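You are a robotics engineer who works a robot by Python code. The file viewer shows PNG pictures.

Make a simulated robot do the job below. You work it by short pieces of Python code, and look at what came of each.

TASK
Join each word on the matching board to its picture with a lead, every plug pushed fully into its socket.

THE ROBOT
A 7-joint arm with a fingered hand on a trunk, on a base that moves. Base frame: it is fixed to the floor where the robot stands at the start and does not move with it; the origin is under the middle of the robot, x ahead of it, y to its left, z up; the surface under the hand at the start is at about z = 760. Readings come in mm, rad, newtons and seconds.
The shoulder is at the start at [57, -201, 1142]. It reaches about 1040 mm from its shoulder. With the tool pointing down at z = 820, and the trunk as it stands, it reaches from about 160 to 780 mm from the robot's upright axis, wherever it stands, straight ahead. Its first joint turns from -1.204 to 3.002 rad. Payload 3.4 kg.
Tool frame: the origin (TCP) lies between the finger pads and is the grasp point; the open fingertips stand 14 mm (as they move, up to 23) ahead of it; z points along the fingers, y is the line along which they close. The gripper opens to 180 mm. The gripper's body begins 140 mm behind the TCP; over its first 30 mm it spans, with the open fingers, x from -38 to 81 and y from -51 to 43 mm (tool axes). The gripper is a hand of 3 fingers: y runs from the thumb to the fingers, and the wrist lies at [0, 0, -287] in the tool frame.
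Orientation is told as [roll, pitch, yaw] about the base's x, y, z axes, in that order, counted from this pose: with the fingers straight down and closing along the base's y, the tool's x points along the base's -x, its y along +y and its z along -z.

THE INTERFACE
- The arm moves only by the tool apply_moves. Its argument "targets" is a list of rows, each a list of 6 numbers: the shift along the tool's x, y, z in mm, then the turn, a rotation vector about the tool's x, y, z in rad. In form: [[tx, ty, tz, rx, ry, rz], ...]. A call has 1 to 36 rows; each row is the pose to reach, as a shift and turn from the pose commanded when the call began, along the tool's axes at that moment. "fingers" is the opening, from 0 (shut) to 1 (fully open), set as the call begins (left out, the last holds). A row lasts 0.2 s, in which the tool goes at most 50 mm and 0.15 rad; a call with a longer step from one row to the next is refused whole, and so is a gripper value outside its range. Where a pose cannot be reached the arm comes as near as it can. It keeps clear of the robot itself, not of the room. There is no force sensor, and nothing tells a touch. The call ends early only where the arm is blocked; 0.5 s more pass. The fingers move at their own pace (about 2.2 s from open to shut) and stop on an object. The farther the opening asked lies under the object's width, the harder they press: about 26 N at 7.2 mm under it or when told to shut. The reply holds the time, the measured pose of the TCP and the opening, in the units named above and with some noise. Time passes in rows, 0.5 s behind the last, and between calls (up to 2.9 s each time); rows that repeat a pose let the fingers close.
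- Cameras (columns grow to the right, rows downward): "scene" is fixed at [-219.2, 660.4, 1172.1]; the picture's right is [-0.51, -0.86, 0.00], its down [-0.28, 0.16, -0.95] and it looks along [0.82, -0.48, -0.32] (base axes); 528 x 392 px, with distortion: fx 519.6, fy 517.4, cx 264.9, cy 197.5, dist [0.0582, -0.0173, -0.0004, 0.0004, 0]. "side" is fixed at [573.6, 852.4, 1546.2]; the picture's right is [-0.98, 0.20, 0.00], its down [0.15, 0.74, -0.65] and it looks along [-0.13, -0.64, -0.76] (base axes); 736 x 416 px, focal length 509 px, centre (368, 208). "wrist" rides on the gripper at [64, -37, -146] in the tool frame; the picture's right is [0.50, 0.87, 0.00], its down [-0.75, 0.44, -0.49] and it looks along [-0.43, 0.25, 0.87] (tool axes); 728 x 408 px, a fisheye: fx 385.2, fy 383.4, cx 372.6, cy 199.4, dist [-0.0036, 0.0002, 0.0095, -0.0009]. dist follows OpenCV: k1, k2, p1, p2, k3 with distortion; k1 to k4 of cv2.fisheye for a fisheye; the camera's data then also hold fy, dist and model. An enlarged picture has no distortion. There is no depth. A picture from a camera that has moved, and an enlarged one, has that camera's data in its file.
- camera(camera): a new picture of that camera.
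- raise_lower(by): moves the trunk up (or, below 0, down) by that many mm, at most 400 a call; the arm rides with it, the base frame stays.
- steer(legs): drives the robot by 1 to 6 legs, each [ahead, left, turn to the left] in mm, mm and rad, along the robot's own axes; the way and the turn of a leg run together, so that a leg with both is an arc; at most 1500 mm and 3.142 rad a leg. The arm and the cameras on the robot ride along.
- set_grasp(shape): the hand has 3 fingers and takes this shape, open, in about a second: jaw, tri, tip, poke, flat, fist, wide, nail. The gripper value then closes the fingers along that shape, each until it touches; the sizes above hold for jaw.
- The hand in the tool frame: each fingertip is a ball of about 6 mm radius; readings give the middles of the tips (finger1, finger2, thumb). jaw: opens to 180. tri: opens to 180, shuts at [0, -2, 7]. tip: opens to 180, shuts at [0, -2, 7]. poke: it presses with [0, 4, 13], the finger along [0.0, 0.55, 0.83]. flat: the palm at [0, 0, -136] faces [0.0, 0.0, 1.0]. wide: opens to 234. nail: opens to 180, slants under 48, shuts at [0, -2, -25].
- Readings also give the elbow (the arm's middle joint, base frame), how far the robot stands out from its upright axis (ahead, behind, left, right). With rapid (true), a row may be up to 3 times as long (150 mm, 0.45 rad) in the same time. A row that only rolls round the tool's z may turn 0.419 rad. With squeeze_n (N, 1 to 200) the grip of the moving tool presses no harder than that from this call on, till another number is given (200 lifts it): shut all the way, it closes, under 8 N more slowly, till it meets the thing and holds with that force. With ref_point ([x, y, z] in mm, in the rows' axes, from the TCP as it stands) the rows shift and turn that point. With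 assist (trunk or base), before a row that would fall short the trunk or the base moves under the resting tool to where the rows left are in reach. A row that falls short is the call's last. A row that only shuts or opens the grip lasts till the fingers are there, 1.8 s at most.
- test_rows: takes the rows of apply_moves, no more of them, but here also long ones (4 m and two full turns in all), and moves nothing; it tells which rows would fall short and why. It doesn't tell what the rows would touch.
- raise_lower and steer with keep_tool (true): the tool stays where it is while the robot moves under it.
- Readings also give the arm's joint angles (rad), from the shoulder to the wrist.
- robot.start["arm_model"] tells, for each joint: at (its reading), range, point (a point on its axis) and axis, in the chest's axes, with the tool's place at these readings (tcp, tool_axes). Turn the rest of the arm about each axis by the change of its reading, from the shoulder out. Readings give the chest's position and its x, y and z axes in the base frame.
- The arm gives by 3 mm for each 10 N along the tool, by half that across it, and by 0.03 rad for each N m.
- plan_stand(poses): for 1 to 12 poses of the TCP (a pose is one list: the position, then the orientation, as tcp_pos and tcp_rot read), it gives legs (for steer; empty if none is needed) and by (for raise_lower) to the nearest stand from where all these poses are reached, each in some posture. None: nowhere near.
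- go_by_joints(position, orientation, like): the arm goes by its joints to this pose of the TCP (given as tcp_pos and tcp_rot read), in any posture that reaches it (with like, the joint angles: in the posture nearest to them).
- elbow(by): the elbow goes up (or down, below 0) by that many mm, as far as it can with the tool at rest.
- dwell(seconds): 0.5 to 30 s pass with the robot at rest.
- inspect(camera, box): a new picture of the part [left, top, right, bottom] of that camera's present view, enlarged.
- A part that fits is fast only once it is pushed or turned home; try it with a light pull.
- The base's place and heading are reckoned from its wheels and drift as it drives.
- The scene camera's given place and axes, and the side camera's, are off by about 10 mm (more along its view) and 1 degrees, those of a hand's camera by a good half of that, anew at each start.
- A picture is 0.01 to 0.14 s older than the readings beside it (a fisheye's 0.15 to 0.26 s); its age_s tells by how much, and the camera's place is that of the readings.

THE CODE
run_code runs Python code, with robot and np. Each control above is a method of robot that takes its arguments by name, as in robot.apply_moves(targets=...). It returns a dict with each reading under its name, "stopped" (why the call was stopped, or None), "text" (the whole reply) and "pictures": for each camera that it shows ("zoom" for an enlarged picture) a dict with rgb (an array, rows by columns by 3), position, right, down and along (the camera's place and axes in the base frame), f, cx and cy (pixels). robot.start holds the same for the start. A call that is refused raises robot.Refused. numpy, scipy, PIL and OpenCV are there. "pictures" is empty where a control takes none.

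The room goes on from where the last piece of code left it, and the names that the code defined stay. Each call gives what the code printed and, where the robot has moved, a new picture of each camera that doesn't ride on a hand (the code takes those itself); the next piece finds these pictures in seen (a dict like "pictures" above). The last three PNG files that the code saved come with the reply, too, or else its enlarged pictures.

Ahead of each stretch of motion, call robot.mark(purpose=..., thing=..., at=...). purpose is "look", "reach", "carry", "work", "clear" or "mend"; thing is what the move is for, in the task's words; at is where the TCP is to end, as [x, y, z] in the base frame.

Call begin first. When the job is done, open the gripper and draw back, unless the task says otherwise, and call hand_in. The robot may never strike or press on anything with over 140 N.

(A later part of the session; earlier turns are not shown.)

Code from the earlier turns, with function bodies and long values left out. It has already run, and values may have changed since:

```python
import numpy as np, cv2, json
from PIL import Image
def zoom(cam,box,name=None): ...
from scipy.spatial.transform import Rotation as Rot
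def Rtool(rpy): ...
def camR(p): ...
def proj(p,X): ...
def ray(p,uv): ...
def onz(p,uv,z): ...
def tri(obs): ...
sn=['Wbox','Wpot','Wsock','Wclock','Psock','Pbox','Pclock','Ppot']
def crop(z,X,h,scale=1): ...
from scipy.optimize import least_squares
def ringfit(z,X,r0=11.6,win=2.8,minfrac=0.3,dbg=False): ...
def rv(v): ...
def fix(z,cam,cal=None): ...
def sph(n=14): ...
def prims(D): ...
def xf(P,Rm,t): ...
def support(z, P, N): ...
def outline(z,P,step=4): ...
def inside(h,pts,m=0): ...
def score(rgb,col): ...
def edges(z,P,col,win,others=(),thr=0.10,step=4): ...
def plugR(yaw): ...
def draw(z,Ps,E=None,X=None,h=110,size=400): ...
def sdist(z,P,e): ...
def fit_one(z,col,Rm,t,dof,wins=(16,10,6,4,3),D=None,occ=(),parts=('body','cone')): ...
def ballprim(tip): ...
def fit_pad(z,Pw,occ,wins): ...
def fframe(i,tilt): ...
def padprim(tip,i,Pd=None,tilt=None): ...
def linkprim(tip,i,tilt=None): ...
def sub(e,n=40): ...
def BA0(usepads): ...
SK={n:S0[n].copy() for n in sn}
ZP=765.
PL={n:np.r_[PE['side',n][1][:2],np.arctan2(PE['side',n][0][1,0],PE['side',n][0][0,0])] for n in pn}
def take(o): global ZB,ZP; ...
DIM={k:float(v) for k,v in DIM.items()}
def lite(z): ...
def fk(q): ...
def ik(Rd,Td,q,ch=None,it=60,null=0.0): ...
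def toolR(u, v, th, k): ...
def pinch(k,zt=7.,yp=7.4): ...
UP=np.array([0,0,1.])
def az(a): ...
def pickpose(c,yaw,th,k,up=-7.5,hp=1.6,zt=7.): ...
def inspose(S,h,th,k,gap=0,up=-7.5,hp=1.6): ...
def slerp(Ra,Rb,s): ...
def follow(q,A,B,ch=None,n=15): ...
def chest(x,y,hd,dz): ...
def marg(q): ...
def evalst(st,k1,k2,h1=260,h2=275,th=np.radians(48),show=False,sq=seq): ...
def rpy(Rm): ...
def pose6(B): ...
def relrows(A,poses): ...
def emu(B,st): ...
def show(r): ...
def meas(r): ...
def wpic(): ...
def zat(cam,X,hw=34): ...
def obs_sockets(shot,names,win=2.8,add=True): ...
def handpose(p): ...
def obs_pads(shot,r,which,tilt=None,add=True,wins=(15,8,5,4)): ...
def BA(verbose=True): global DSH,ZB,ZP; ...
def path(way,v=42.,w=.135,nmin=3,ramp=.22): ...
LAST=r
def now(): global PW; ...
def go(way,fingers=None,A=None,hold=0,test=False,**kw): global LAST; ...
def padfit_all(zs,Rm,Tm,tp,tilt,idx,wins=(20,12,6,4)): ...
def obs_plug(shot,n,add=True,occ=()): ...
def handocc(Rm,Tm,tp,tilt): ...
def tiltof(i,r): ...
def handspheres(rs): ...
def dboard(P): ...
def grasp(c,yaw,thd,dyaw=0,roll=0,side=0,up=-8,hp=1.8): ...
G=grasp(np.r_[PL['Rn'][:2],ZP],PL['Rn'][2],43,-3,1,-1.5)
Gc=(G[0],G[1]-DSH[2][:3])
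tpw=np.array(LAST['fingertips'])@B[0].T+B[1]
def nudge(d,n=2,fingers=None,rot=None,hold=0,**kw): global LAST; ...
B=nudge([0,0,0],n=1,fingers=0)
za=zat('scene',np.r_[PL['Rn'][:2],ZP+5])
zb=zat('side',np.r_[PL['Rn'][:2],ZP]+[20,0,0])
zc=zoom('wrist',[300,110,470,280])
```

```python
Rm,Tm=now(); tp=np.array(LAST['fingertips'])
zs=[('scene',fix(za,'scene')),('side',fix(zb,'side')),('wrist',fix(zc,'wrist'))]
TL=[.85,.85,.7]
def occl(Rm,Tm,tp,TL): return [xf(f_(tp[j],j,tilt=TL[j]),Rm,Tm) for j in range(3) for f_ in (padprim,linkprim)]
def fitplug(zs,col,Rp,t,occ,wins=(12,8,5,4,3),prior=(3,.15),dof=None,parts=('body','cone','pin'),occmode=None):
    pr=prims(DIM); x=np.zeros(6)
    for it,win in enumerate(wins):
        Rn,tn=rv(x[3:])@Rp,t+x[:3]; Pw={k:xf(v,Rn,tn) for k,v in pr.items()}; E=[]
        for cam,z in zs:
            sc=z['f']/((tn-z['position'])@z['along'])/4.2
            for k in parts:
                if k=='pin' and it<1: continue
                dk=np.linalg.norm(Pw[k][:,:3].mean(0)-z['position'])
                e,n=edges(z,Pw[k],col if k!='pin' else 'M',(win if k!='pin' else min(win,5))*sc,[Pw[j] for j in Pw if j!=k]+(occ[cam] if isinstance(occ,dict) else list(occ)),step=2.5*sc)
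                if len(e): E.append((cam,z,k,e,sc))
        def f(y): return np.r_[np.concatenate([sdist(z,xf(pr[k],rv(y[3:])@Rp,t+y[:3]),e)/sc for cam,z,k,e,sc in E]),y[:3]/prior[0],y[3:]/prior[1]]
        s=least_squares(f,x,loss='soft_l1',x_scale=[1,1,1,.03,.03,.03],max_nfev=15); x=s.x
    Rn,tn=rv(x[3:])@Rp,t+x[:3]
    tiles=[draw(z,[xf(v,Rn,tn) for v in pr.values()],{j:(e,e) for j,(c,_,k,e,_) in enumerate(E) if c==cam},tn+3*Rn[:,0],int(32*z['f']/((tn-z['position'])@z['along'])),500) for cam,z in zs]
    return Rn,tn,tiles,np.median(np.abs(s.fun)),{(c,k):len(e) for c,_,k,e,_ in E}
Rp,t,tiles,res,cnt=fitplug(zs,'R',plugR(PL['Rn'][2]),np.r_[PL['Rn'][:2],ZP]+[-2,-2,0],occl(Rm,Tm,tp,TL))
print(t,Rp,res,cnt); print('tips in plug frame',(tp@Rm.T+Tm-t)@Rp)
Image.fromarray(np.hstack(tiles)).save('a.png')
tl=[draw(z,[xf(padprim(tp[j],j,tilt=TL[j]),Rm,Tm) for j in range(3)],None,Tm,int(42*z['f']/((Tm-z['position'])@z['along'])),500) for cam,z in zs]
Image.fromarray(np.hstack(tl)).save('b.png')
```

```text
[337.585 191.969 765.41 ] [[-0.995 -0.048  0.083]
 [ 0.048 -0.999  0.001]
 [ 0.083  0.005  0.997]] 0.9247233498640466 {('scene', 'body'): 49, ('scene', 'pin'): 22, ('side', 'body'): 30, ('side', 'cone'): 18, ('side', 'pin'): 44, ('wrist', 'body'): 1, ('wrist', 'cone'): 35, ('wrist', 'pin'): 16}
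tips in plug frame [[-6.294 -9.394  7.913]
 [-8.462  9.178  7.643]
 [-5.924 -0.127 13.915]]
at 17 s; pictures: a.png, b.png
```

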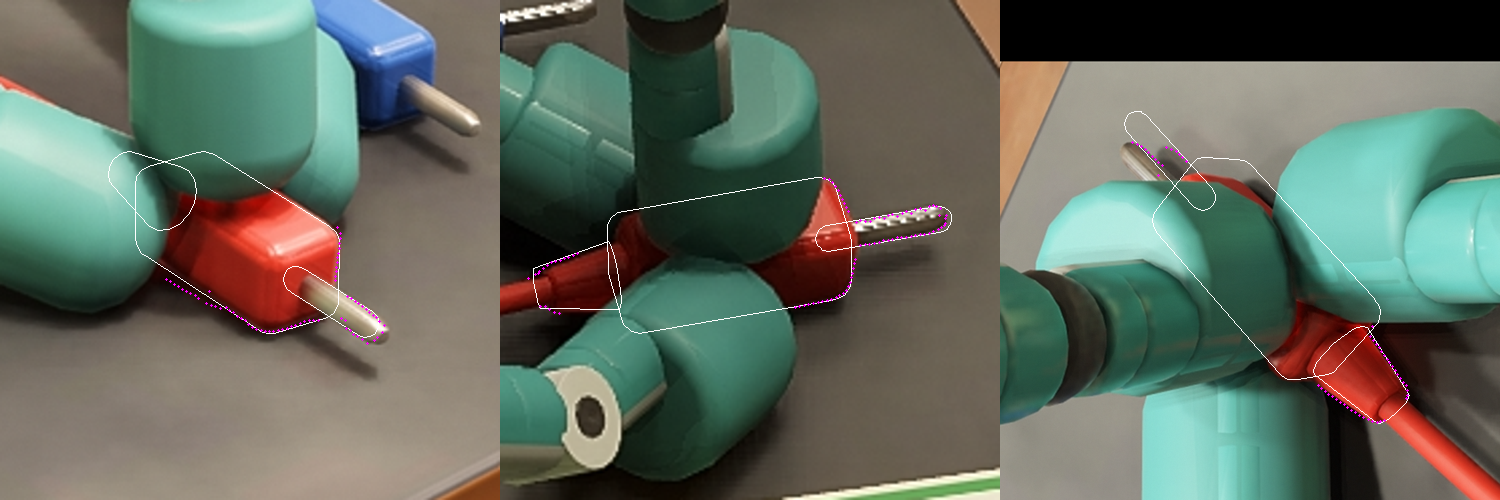

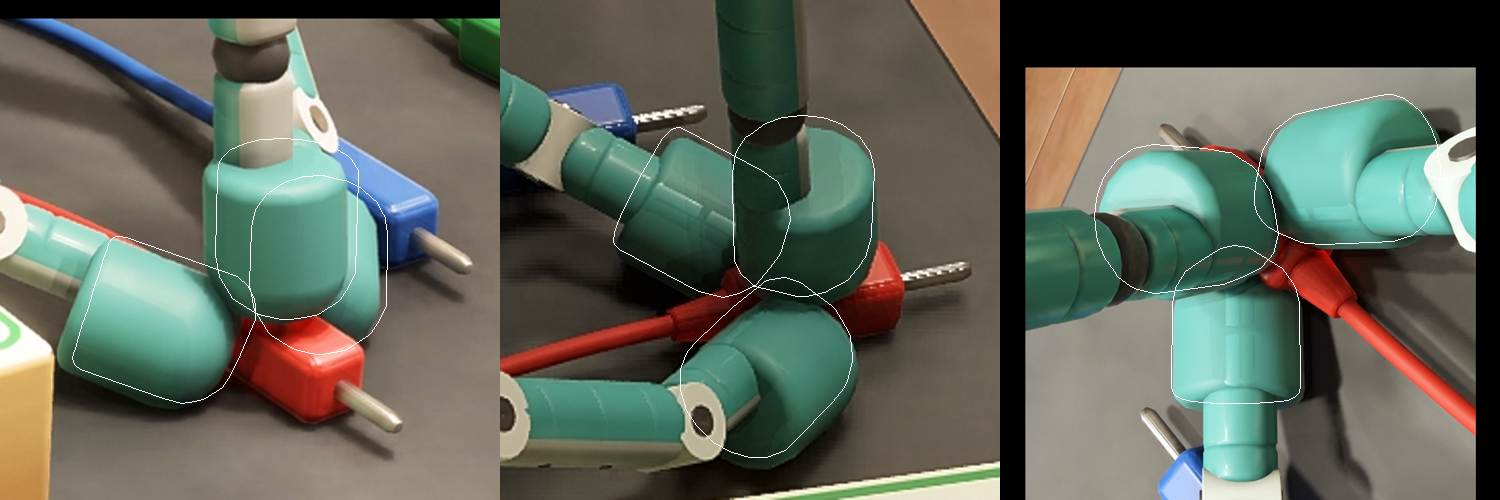

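```python
A=now(); Bp=(A[0],A[1]+[0,4,70])
robot.mark(purpose='carry',thing="red lead's near plug",at=Bp[1].round().tolist())
ps=go([Bp],v=18)
Rm,Tm=now(); tp=np.array(LAST['fingertips'])
za=zat('scene',Tm+[-10,0,-15]); zb=zat('side',Tm+[-5,0,-15]); zc=zoom('wrist',[300,110,470,280])
Image.fromarray(za['rgb']).save('a.png');Image.fromarray(zb['rgb']).save('b.png');Image.fromarray(zc['rgb']).save('c.png')
```

```text
{'stopped': None, 'time': 19.2, 'tcp_pos': [347.8, 198.5, 847.7], 'tcp_rot': [-0.751, 0.018, -1.506], 'grip_width': 6.8, 'fingertips': [[9.0, 3.3, 6.8], [-10.1, 5.3, 7.0], [-0.5, 2.2, 3.6]], 'joint angles': [1.651, 0.511, -2.145, 1.731, 2.295, -1.306, 1.03], 'elbow': [412.0, -52.7, 1284.2], 'robot x, y, heading': [-27.5, 232.7, 0.2], 'chest position': [-13.5, 229.1, 1281.5]}
rows 7 off aim [-1.77  2.41 -1.93] [ 4.  -5.3 -1.2]
at 19 s; pictures: scene, side, a.png, b.png, c.png
```

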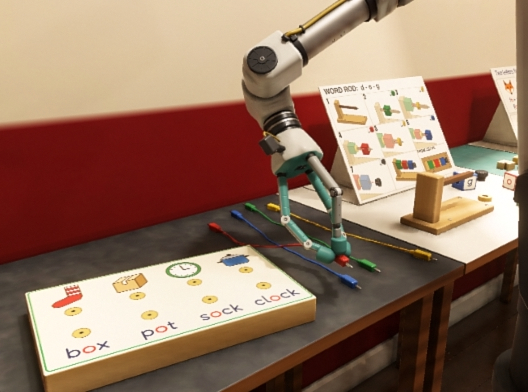

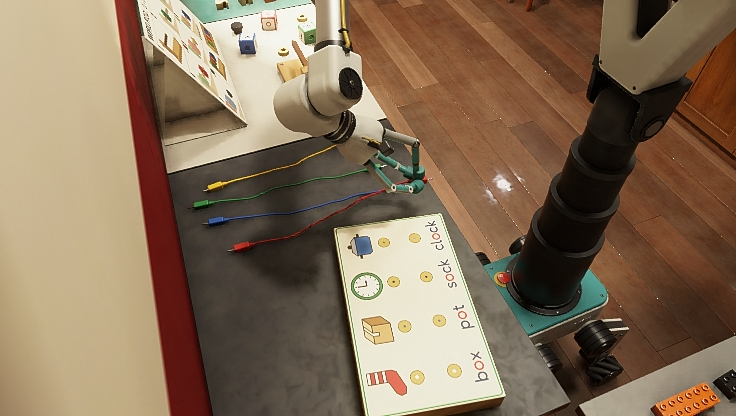

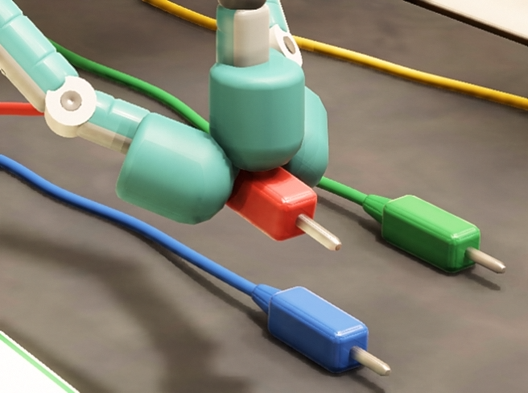

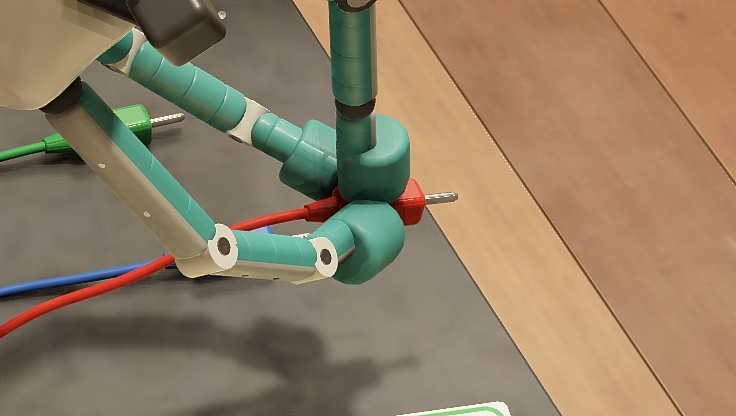

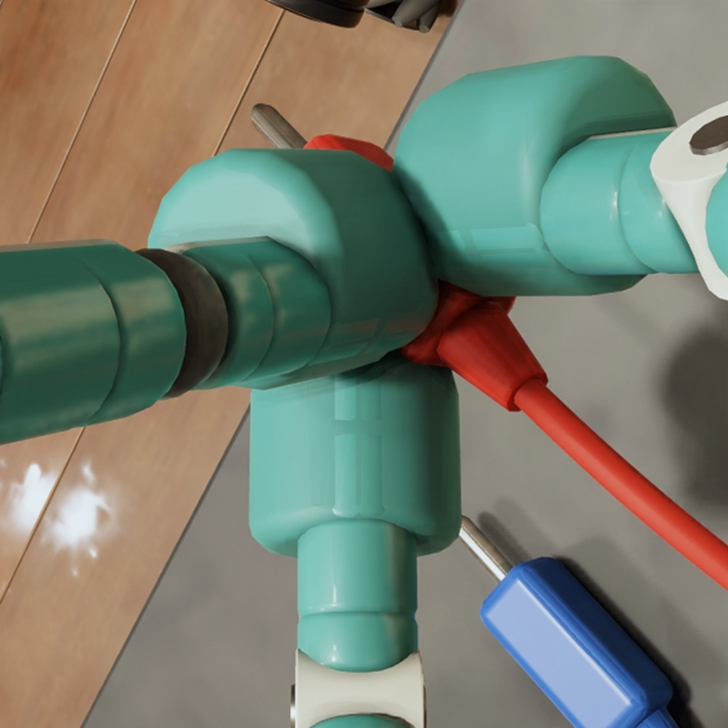

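```python
zs=[('scene',fix(za,'scene')),('side',fix(zb,'side')),('wrist',fix(zc,'wrist'))]
tipc=tri([(zs[0][1],(334,245)),(zs[1][1],(452,196))]); tipw=tri([(zs[0][1],(334,245)),(zs[1][1],(452,196)),(zs[2][1],(262,114))]); ce=tri([(zs[1][1],(307,213)),(zs[2][1],(530,393))])
print(tipc,tipw,ce,np.linalg.norm(tipc-ce))
def shifted(z,d): q=dict(z); q['position']=z['position']+d; return q
def fitplug(zs,col,Rp,t,occ,wins=(12,8,5,4,3),prior=(3,.15),parts=('body','cone','pin'),dsig=.7,d0=np.zeros(3),size=500):
    # x: plug shift, plug turn, hand (wrist camera) shift
    pr=prims(DIM); x=np.r_[np.zeros(6),d0]
    Z=lambda cam,z,y: shifted(z,y[6:]) if cam=='wrist' else z
    for it,win in enumerate(wins):
        Rn,tn=rv(x[3:6])@Rp,t+x[:3]; Pw={k:xf(v,Rn,tn) for k,v in pr.items()}; E=[]
        for cam,z in zs:
            sc=z['f']/((tn-z['position'])@z['along'])/4.2
            oc=[o+np.r_[x[6:],0] for o in occ]
            for k in parts:
                e,n=edges(Z(cam,z,x),Pw[k],col if k!='pin' else 'M',(win if k!='pin' else min(win,4))*sc,[Pw[j] for j in Pw if j!=k]+oc,step=2.5*sc)
                if len(e): E.append((cam,z,k,e,sc))
        def f(y): return np.r_[np.concatenate([sdist(Z(cam,z,y),xf(pr[k],rv(y[3:6])@Rp,t+y[:3]),e)/sc/1.5 for cam,z,k,e,sc in E]),y[:3]/prior[0],y[3:6]/prior[1],(y[6:]-d0)/dsig]
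        s=least_squares(f,x,loss='soft_l1',f_scale=.7,x_scale=[1,1,1,.03,.03,.03,1,1,1],max_nfev=15); x=s.x
    Rn,tn=rv(x[3:6])@Rp,t+x[:3]
    tiles=[draw(Z(cam,z,x),[xf(v,Rn,tn) for v in pr.values()],{j:(e,e) for j,(c,_,k,e,_) in enumerate(E) if c==cam},tn+3*Rn[:,0],int(34*z['f']/((tn-z['position'])@z['along'])),size) for cam,z in zs]
    print('fit res',np.median(np.abs(s.fun)).round(2),'hand shift',x[6:].round(2),{c[:2]+k[0]:len(e) for c,_,k,e,_ in E})
    return Rn,tn,x[6:],tiles
def frame(u,vup):
    u=u/np.linalg.norm(u); y=np.cross(vup,u); y/=np.linalg.norm(y); return np.c_[u,y,np.cross(u,y)]
Rp=frame(tipc-ce,UP); t=tipc-Rp[:,0]*27.3
tpv=tp+np.array([[2.5,1.5,0],[-2.5,1.5,0],[0,-2,1]]); TL=[.85,.85,.62]
Rp,t,dh,tiles=fitplug(zs,'R',Rp,t,occl(Rm,Tm,tpv,TL),wins=(6,5,4,3,3))
print(t,Rp); print('tips in plug frame',(tp@Rm.T+Tm+dh-t)@Rp); INH=(Rm.T@Rp,Rm.T@(t-Tm-dh)); print(INH, np.degrees(np.arccos(INH[0][2,0])))
Image.fromarray(np.hstack(tiles)).save('a.png')
```

```text
[312.266 196.071 829.616] [312.071 196.31  829.841] [363.181 199.825 836.299] 51.489096253602085
fit res 0.25 hand shift [0.27 0.6  0.65] {'scb': 49, 'scp': 31, 'sib': 23, 'sic': 22, 'sip': 37, 'wrb': 24, 'wrc': 31, 'wrp': 20}
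[339.103 198.591 833.826] [[-0.988  0.08  -0.135]
 [-0.072 -0.995 -0.063]
 [-0.139 -0.052  0.989]]
tips in plug frame [[-6.581 -9.303  6.242]
 [-7.423  9.859  5.251]
 [-8.244  0.112  9.452]]
(array([[-0.014, -0.999, -0.036],
       [-0.63 ,  0.037, -0.776],
       [ 0.777,  0.012, -0.63 ]]), array([-0.162,  4.341, 15.954])) 39.0338945016999
at 19 s; pictures: a.png
```

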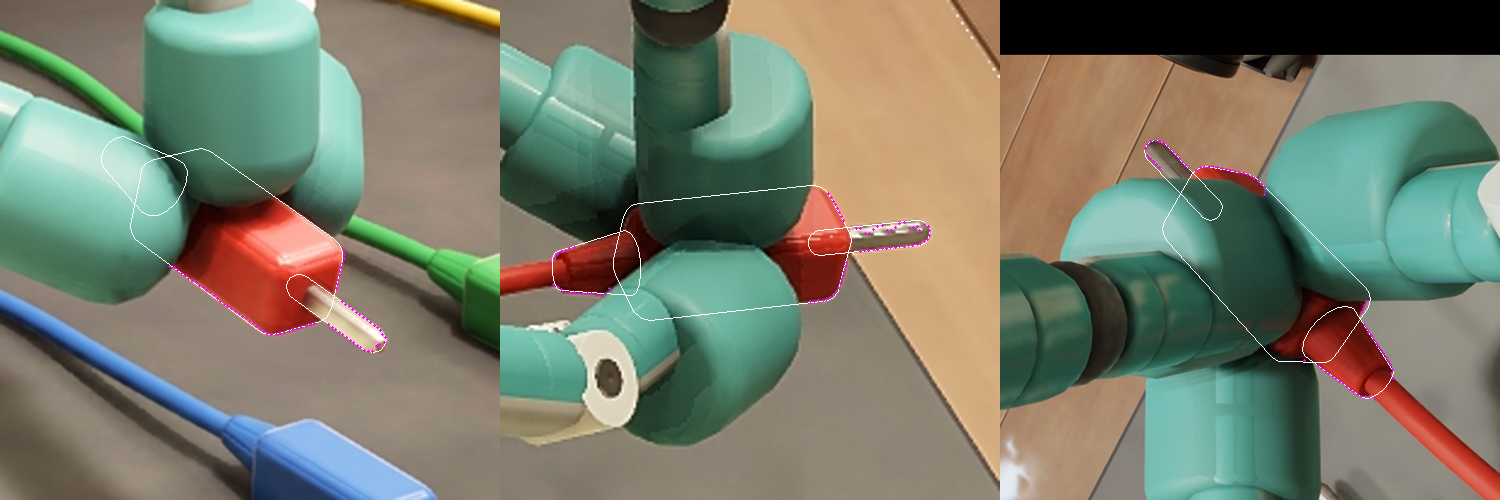

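```python
def handfor(Rp,t,inh=None):
    Ri,ti=inh or INH; Rh=Rp@Ri.T; return Rh,t-Rh@ti
def hoverpose(S,hdeg,gap):
    return handfor(frame(-UP,az(np.radians(hdeg))),S+(29+gap)*UP)
def qtrack(ps):
    q=np.array(LAST['joint angles']); ch=(np.array(LAST['chest axes']).T,np.array(LAST['chest position'])); mm=9
    for p in ps:
        q,e,er,pt=ik(*p,q,ch,it=8,null=.1); mm=min(mm,marg(q).min())
    print('q end',q.round(2),'min margin',round(mm,2),'elbow',pt[3].round(0),'wrist',pt[5].round(0))
A=now(); H=hoverpose(SK['Pbox'],240,10)
m1=(slerp(A[0],H[0],.4),np.array([385,325,888.])); m2=(slerp(A[0],H[0],.9),H[1]+[-6,-22,28])
ps=go([m1,m2,H],test=True); qtrack(ps)
for p in ps:
    tip=p[0]@(INH[1]+29*INH[0][:,0])+p[1]; print(p[1].round(0),tip.round(0),dboard(xf(handspheres((15,15,4)),*p)).min().round(0))
```

```text
NOT MOVED 15 every row is in reach
fingertips at the last pose, as now bent (base frame): [[428.0, 479.0, 845.0], [444.0, 469.0, 845.0], [433.0, 471.0, 847.0]]
q end [ 1.37  0.43 -2.09  2.08  0.32 -0.89  1.4 ] min margin 0.34 elbow [ 411.  -26. 1185.] wrist [ 338.  313. 1072.]
[348. 204. 850.] [312. 201. 831.] 47.0
[353. 221. 858.] [319. 217. 836.] 48.0
[361. 246. 868.] [329. 242. 843.] 53.0
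[369. 272. 878.] [339. 268. 849.] 60.0
[376. 296. 885.] [350. 293. 853.] 67.0
[383. 320. 888.] [361. 316. 854.] 71.0
[390. 341. 888.] [372. 339. 851.] 71.0
[397. 362. 887.] [383. 361. 849.] 72.0
[404. 381. 886.] [393. 382. 847.] 72.0
[410. 400. 884.] [404. 402. 844.] 70.0
[417. 418. 882.] [414. 423. 841.] 68.0
[422. 437. 879.] [423. 443. 838.] 64.0
[427. 454. 870.] [432. 463. 831.] 56.0
[430. 464. 854.] [437. 475. 815.] 40.0
[431. 468. 849.] [438. 479. 810.] 34.0
at 19 s; pictures: scene, side
```

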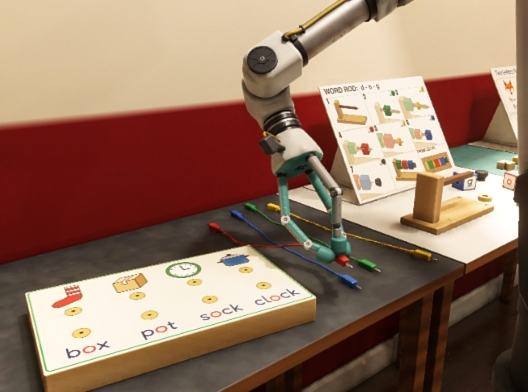

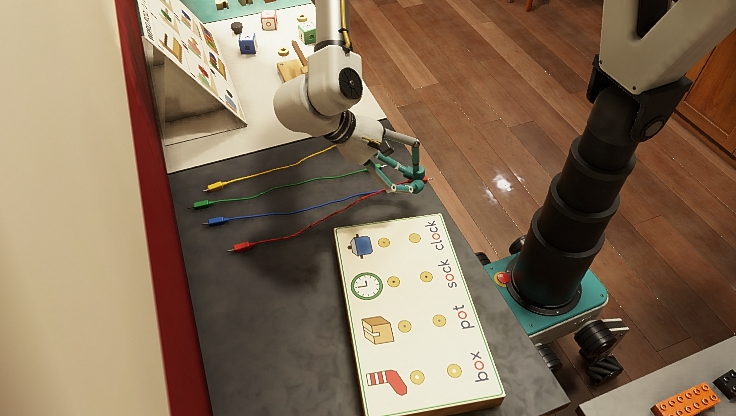

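```python
m1=(slerp(A[0],H[0],.4),np.array([398,325,885.]))
robot.mark(purpose='carry',thing="red lead's near plug to the box picture's socket",at=H[1].round().tolist())
ps=go([m1,m2,H],v=34,w=.11)
def views(X,cams=('scene','side','wrist')):
    out=[]
    for c in cams:
        z=zat(c,X,62); out.append((c,fix(z,c)))
    return out
Rm,Tm=now(); zs=views(SK['Pbox']+[0,0,25])
for (c,z),n in zip(zs,'abc'): Image.fromarray(z['rgb']).save(n+'.png')
```

```text
{'stopped': None, 'time': 23.4, 'tcp_pos': [429.3, 468.1, 848.5], 'tcp_rot': [0.675, 0.012, -0.559], 'grip_width': 5.3, 'fingertips': [[9.0, 3.3, 6.8], [-9.2, 5.2, 7.2], [0.1, 1.4, 4.0]], 'joint angles': [1.501, 0.365, -2.25, 2.066, 0.272, -0.82, 1.588], 'elbow': [422.8, 0.2, 1233.2], 'robot x, y, heading': [-27.5, 232.7, 0.2], 'chest position': [-15.1, 230.2, 1284.9]}
rows 18 off aim [-1.75 -0.55 -1.55] [-2.4  4.4 -0.1]
at 23 s; pictures: scene, side, a.png, b.png, c.png
```

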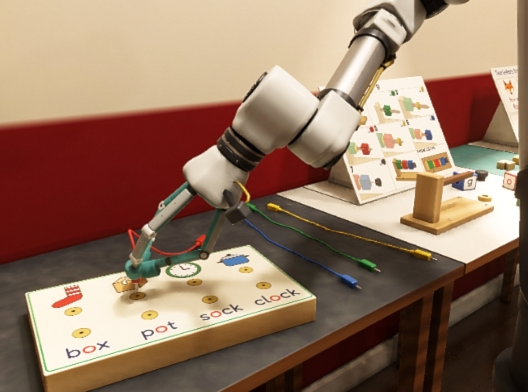

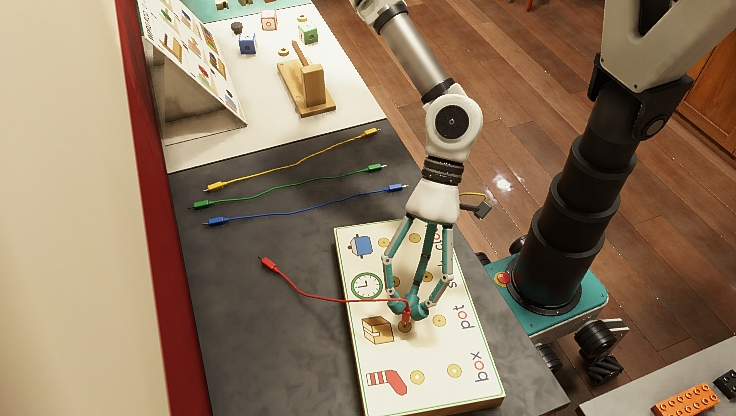

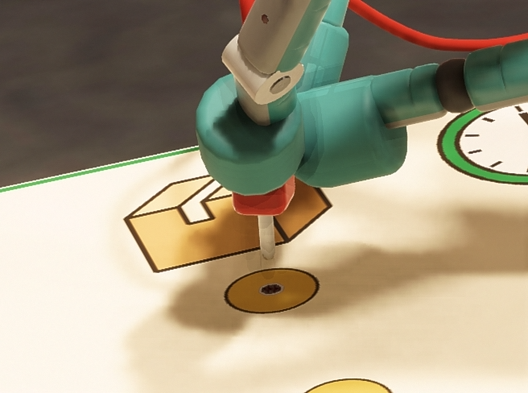

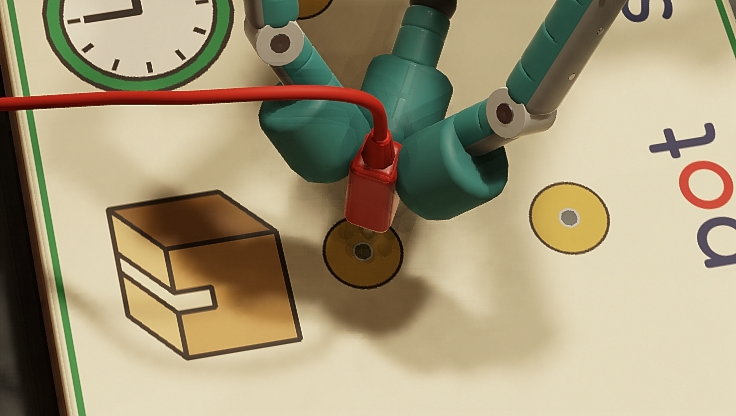

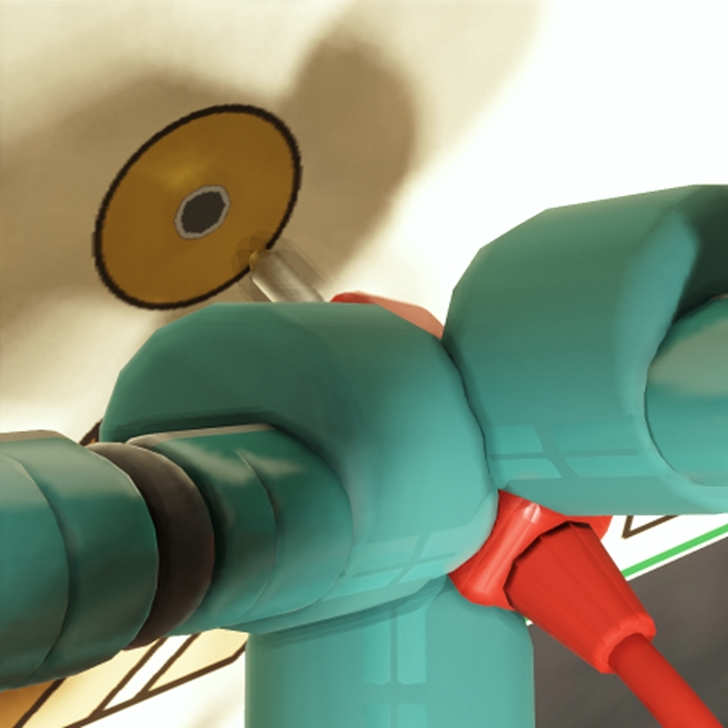

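```python
def moved(z,x,c):
    q=dict(z); Rr=rv(x[3:]); q['position']=c+Rr@(z['position']-c)+x[:3]
    q['right'],q['down'],q['along']=camR(z)@Rr.T; return q
def locate(Tm,names=sn):
    ob=[]
    for n in names:
        z=zat('wrist',SK[n],50)
        if z is None: continue
        zf=fix(z,'wrist'); o_=ringfit(zf,SK[n],r0=10.6,win=3,minfrac=.45)
        if o_ is None or abs(o_['r']-10.62)>.3 or o_['res']>.07: continue
        ob.append((n,zf,o_['uv']+.5,o_))
    def f(x):
        r=[x/[1,1,1,.003,.003,.003]]
        for n,z,uv,o_ in ob:
            q=moved(z,x,Tm); r.append((proj(q,SK[n])[0]-uv)*((SK[n]-q['position'])@q['along'])/q['f']/.08)
        return np.concatenate(r)
    s=least_squares(f,np.zeros(6),x_scale=[1,1,1,.003,.003,.003],loss='soft_l1',f_scale=2)
    print('located on',[(n,(o_['c']-SK[n])[:2].round(1).tolist()) for n,_,_,o_ in ob],'shift',s.x[:3].round(2),(s.x[3:]*1000).round(1),'res',np.abs(s.fun[6:]).max().round(1) if ob else None)
    return s.x
def measure(col,S,save='a.png',wins=(8,6,4,3,3),cams=('scene','side','wrist'),loc=True):
    global INH,MS
    Rm,Tm=now(); x=locate(Tm) if loc else np.zeros(6)
    Rh,Th=rv(x[3:])@Rm,Tm+x[:3]; Rp,t=Rh@INH[0],Rh@INH[1]+Th
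    zs=[(c,moved(z,x,Tm) if c=='wrist' else z) for c,z in views(t+8*Rp[:,0],cams)]
    tp=np.array(LAST['fingertips'])+np.array([[2.5,1.5,0],[-2.5,1.5,0],[0,-2,1]])
    Rn,tn,dh,tiles=fitplug(zs,col,Rp,t,occl(Rh,Th,tp,TL),wins=wins,dsig=.25 if loc else .7)
    new=(Rh.T@Rn,Rh.T@(tn-Th-dh))
    print('in-hand change',(new[1]-INH[1]).round(2),np.degrees(Rot.from_matrix(new[0]@INH[0].T).as_rotvec()).round(1),'alpha',np.degrees(np.arccos(new[0][2,0])).round(1))
    INH=new; tip=tn+29*Rn[:,0]; MS=dict(Rp=Rn,t=tn,tip=tip,Rh=Rh,Th=Th+dh,zs=zs)
    if S is not None: print('tip - socket',(tip-S).round(2),'axis',Rn[:,0].round(3))
    Image.fromarray(np.hstack(tiles)).save(save); return MS
M=measure('R',SK['Pbox'])
for c,z in M['zs']:
    o_=ringfit(z,SK['Pbox'],r0=10.6,win=2); print(c,None if o_ is None else (o_['c']-SK['Pbox']).round(2))
```

```text
located on [('Wbox', [-0.7, -1.4]), ('Wpot', [-0.8, -1.0]), ('Wsock', [-0.9, -0.4]), ('Psock', [-1.1, -1.4]), ('Pbox', [-1.4, -1.1]), ('Pclock', [-1.6, -0.4]), ('Ppot', [-1.9, 0.9])] shift [0.19 0.53 1.2 ] [-4.  -1.5 -0.4] res 0.4
fit res 0.34 hand shift [0.06 0.05 0.02] {'scb': 24, 'scp': 36, 'sib': 50, 'sip': 1, 'wrb': 14, 'wrc': 32, 'wrp': 11}
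in-hand change [-0.39  0.44  0.43] [-0.5  0.9 -1.9] alpha 38.5
tip - socket [-0.57  0.2   9.51] axis [ 0.01  -0.003 -1.   ]
scene [0.27 0.02 0.  ]
side [ 0.14 -0.16  0.  ]
wrist [-0.06 -0.06  0.  ]
at 23 s; pictures: a.png
```

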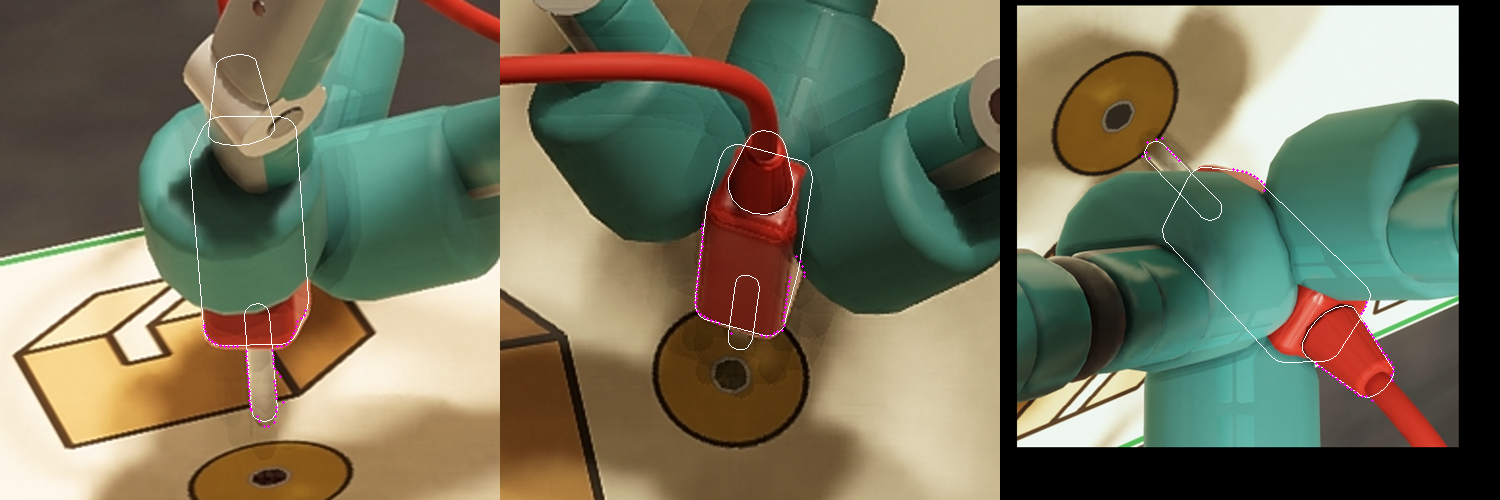

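```python
S=SK['Pbox']
robot.mark(purpose='work',thing="red plug into the box picture's socket",at=(M['Th']+S-M['tip']-[0,0,14]).round().tolist())
B=nudge(S+[0,0,2.0]-M['tip'],n=3)
M=measure('R',S,wins=(5,4,3,3))
```

```text
None 24.4 moved [ 2.41  0.1  -7.64] [-1.1 -0.3  1.7] asked [ 0.57 -0.2  -7.51] grip 5.3 [[9.0, 3.3, 6.8], [-9.2, 5.2, 7.2], [0.1, 1.4, 4.0]]
located on [('Wbox', [-1.0, -2.6]), ('Wpot', [-0.8, -1.7]), ('Wsock', [-0.7, -0.6]), ('Psock', [-1.9, -2.7]), ('Pbox', [-1.7, -1.6]), ('Ppot', [-1.5, 1.0])] shift [-0.13  0.49  1.8 ] [-1.4 -2.2 -2.3] res 0.6
fit res 0.42 hand shift [ 0.13 -0.6  -0.15] {'scb': 26, 'scp': 36, 'sib': 51, 'sip': 9, 'wrb': 16, 'wrc': 31, 'wrp': 10}
in-hand change [-0.   -0.02  0.49] [-0.4 -1.1  1.8] alpha 38.2
tip - socket [1.74 0.14 1.94] axis [ 0.009  0.006 -1.   ]
at 24 s; pictures: scene, side, a.png
```

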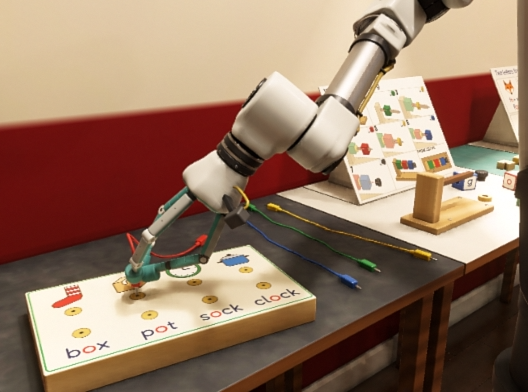

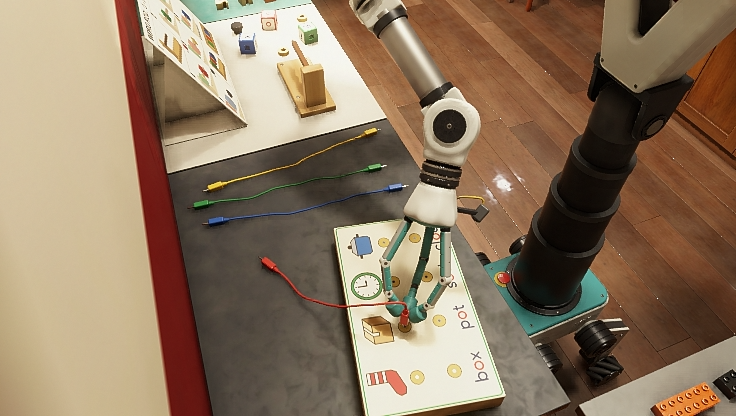

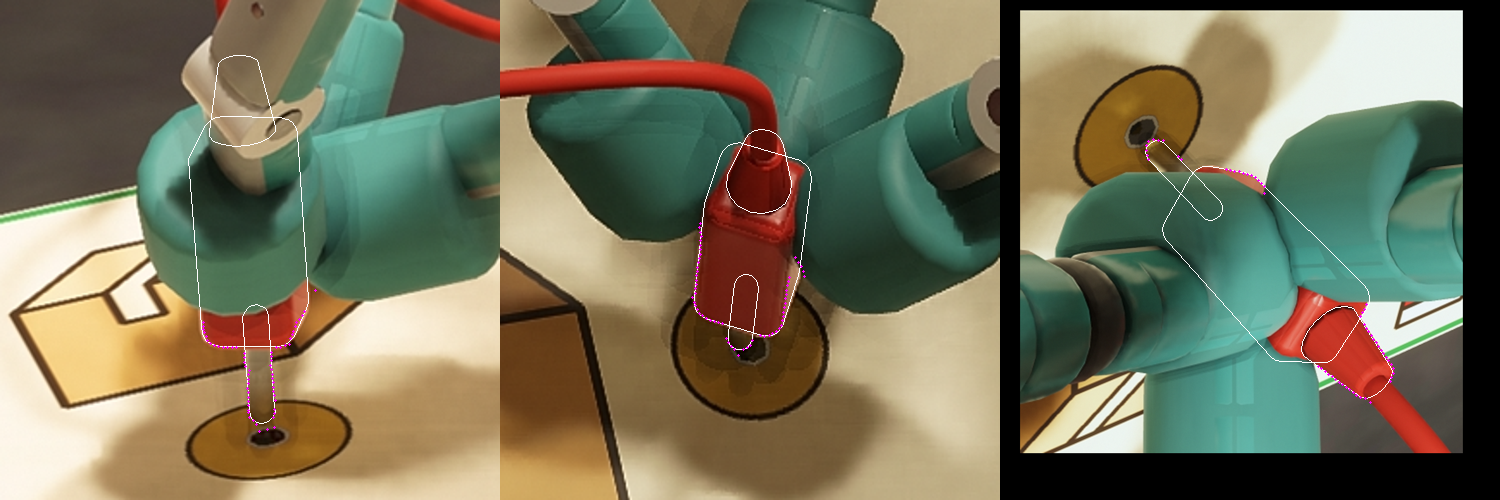

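```python
q1=np.array(LAST['joint angles']); c1=np.array(LAST['chest position']); p1=np.array(LAST['tcp_pos'])
B=nudge(S+[0,0,0.9]-M['tip'],n=1)
print(np.array(LAST['joint angles'])-q1,np.array(LAST['chest position'])-c1,np.array(LAST['tcp_pos'])-p1)
M=measure('R',S,wins=(5,4,3,3))
```

```text
None 25.0 moved [-1.99 -0.67 -0.94] [-0.2  0.2 -0.4] asked [-1.74 -0.14 -1.04] grip 5.3 [[9.0, 3.3, 6.8], [-9.2, 5.2, 7.2], [0.1, 1.4, 4.0]]
[-0.005  0.     0.002  0.002 -0.003 -0.005  0.   ] [-0.1  0.   0. ] [-1.2 -0.2 -0.6]
located on [('Wbox', [-2.2, -1.7]), ('Wpot', [-2.1, -1.4]), ('Wsock', [-1.9, -0.9]), ('Psock', [-2.8, -1.9]), ('Pbox', [-2.6, -1.4]), ('Ppot', [-2.5, 0.0])] shift [1.54 0.8  0.89] [-1.5 -3.1 -2.1] res 0.5
fit res 0.44 hand shift [-0.33  0.27 -0.1 ] {'scb': 23, 'scp': 35, 'sib': 48, 'sip': 10, 'wrb': 16, 'wrc': 30, 'wrp': 9}
in-hand change [ 0.48 -0.43 -1.21] [-0.3 -0.  -0.6] alpha 37.8
tip - socket [0.25 0.01 0.82] axis [ 0.019  0.008 -1.   ]
at 25 s; pictures: scene, side, a.png
```

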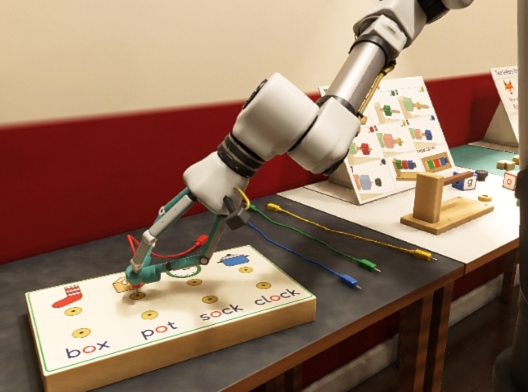

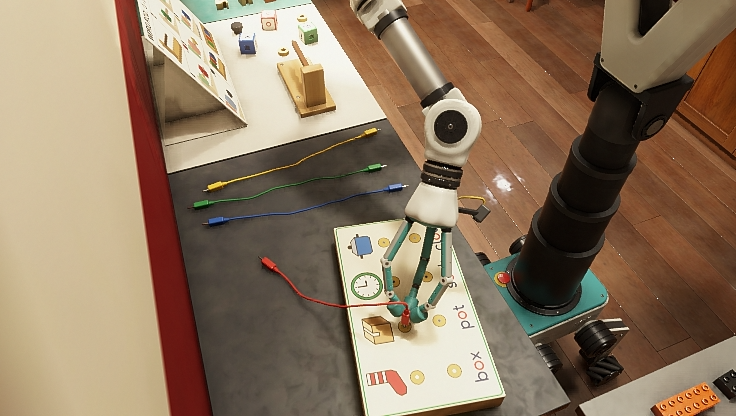

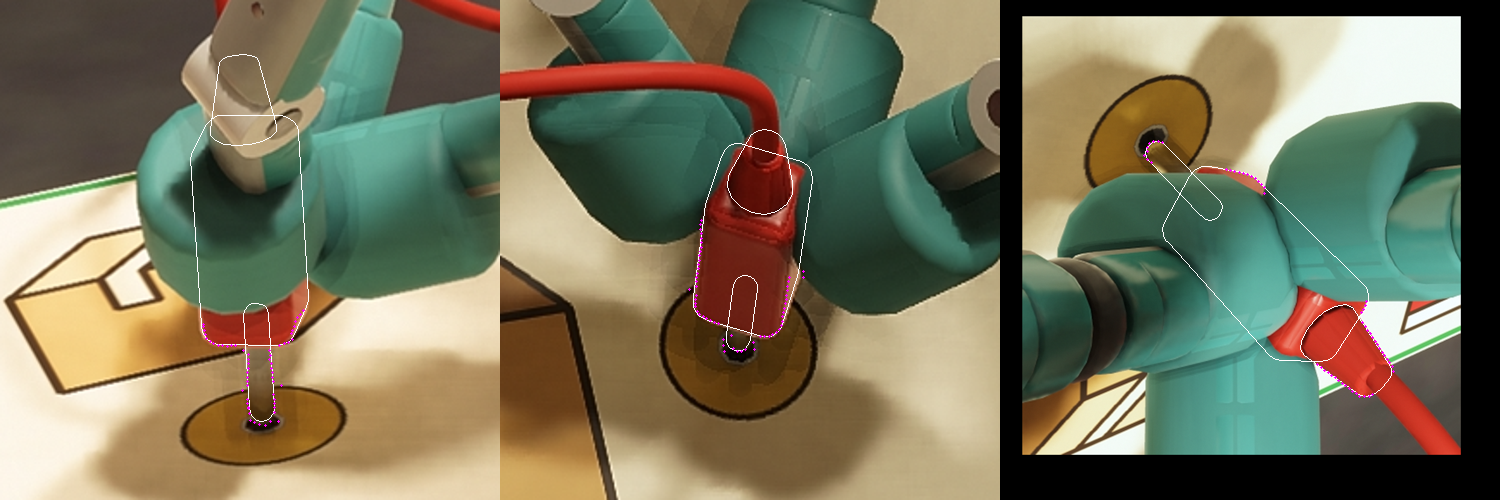

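```python
B=nudge([-.15,0,-7.5],n=4)
M=measure('R',S,wins=(8,5,4,3,3))
```

```text
None 26.4 moved [ 0.69  1.18 -6.37] [ 2.4  0.3 -0.3] asked [-0.15  0.   -7.5 ] grip 4.9 [[9.0, 3.3, 6.8], [-9.2, 5.2, 7.2], [0.1, 1.4, 4.0]]
located on [('Wbox', [-0.1, 0.4]), ('Wpot', [-0.1, 0.3]), ('Wsock', [-0.0, 0.5]), ('Psock', [-0.5, 0.1]), ('Pbox', [-0.3, 0.2]), ('Ppot', [-0.5, 1.3])] shift [-0.23 -0.55  0.45] [-2.4 -3.2 -2. ] res 1.0
fit res 0.36 hand shift [-0.02  0.02 -0.03] {'scb': 27, 'scp': 25, 'sib': 49, 'sip': 5, 'wrb': 15, 'wrc': 30, 'wrp': 1}
in-hand change [-0.23  0.56  0.39] [ 0.1 -0.8  0.7] alpha 37.9
tip - socket [ 0.1   0.02 -5.87] axis [ 0.021  0.006 -1.   ]
at 26 s; pictures: scene, side, a.png
```

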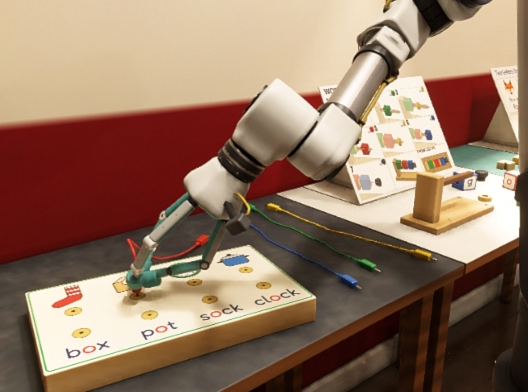

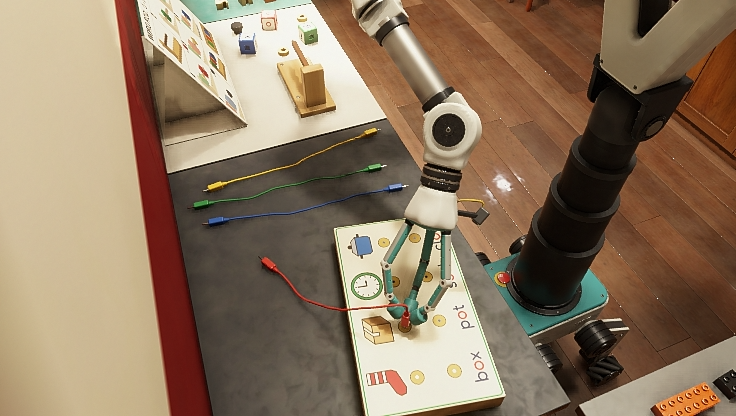

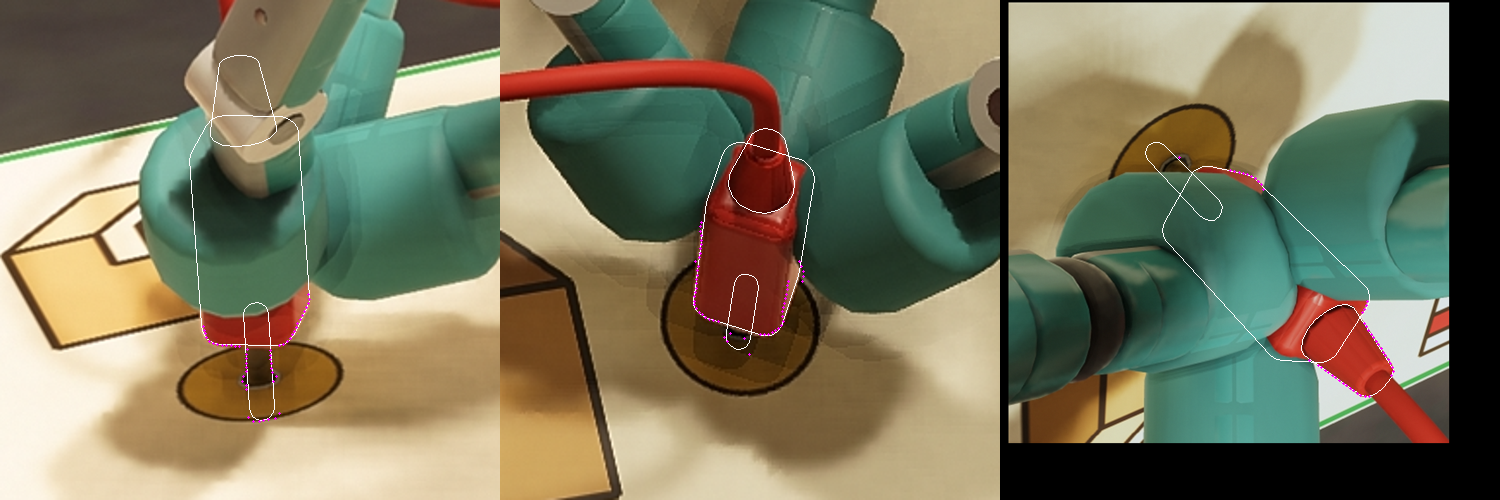

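```python
B=nudge([0,0,-10.6],n=4)
def measure(col,S,save='a.png',wins=(8,6,4,3,3),cams=('scene','side','wrist'),loc=True,parts=('body','cone','pin')):
    global INH,MS
    Rm,Tm=now(); x=locate(Tm) if loc else np.zeros(6)
    Rh,Th=rv(x[3:])@Rm,Tm+x[:3]; Rp,t=Rh@INH[0],Rh@INH[1]+Th
    zs=[(c,moved(z,x,Tm) if c=='wrist' else z) for c,z in views(t+8*Rp[:,0],cams)]
    tp=np.array(LAST['fingertips'])+np.array([[2.5,1.5,0],[-2.5,1.5,0],[0,-2,1]])
    Rn,tn,dh,tiles=fitplug(zs,col,Rp,t,occl(Rh,Th,tp,TL),wins=wins,dsig=.3 if loc else .8,parts=parts)
    new=(Rh.T@Rn,Rh.T@(tn-Th-dh))
    print('in-hand change',(new[1]-INH[1]).round(2),np.degrees(Rot.from_matrix(new[0]@INH[0].T).as_rotvec()).round(1),'alpha',np.degrees(np.arccos(new[0][2,0])).round(1))
    INH=new; tip=tn+29*Rn[:,0]; MS=dict(Rp=Rn,t=tn,tip=tip,Rh=Rh,Th=Th+dh,zs=zs)
    if S is not None: print('tip - socket',(tip-S).round(2),'axis',Rn[:,0].round(3))
    Image.fromarray(np.hstack(tiles)).save(save); return MS
M=measure('R',S,wins=(8,5,4,3,3),parts=('body','cone'))
Image.fromarray(M['zs'][0][1]['rgb']).save('b.png')
```

```text
None 27.8 moved [-1.05 -0.64 -8.11] [ 2.3 -3.7  1.2] asked [  0.    0.  -10.6] grip 4.7 [[9.0, 5.1, 6.9], [-9.6, 5.3, 7.2], [0.0, 2.1, 3.6]]
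located on [('Wbox', [-1.2, -1.2]), ('Wpot', [-1.0, -0.7]), ('Wsock', [-0.9, -0.0]), ('Psock', [-1.8, -1.3]), ('Ppot', [-1.6, 1.2])] shift [ 0.38 -0.1   1.04] [-1.8 -2.7 -2.5] res 0.4
fit res 0.28 hand shift [-0.02  0.53  0.3 ] {'scb': 25, 'sib': 47, 'wrb': 18, 'wrc': 32}
in-hand change [-0.18  0.68 -0.1 ] [ 2.3 -1.3  1.9] alpha 40.3
tip - socket [ -0.54  -0.22 -12.48] axis [-0.001 -0.024 -1.   ]
at 28 s; pictures: scene, side, a.png, b.png
```

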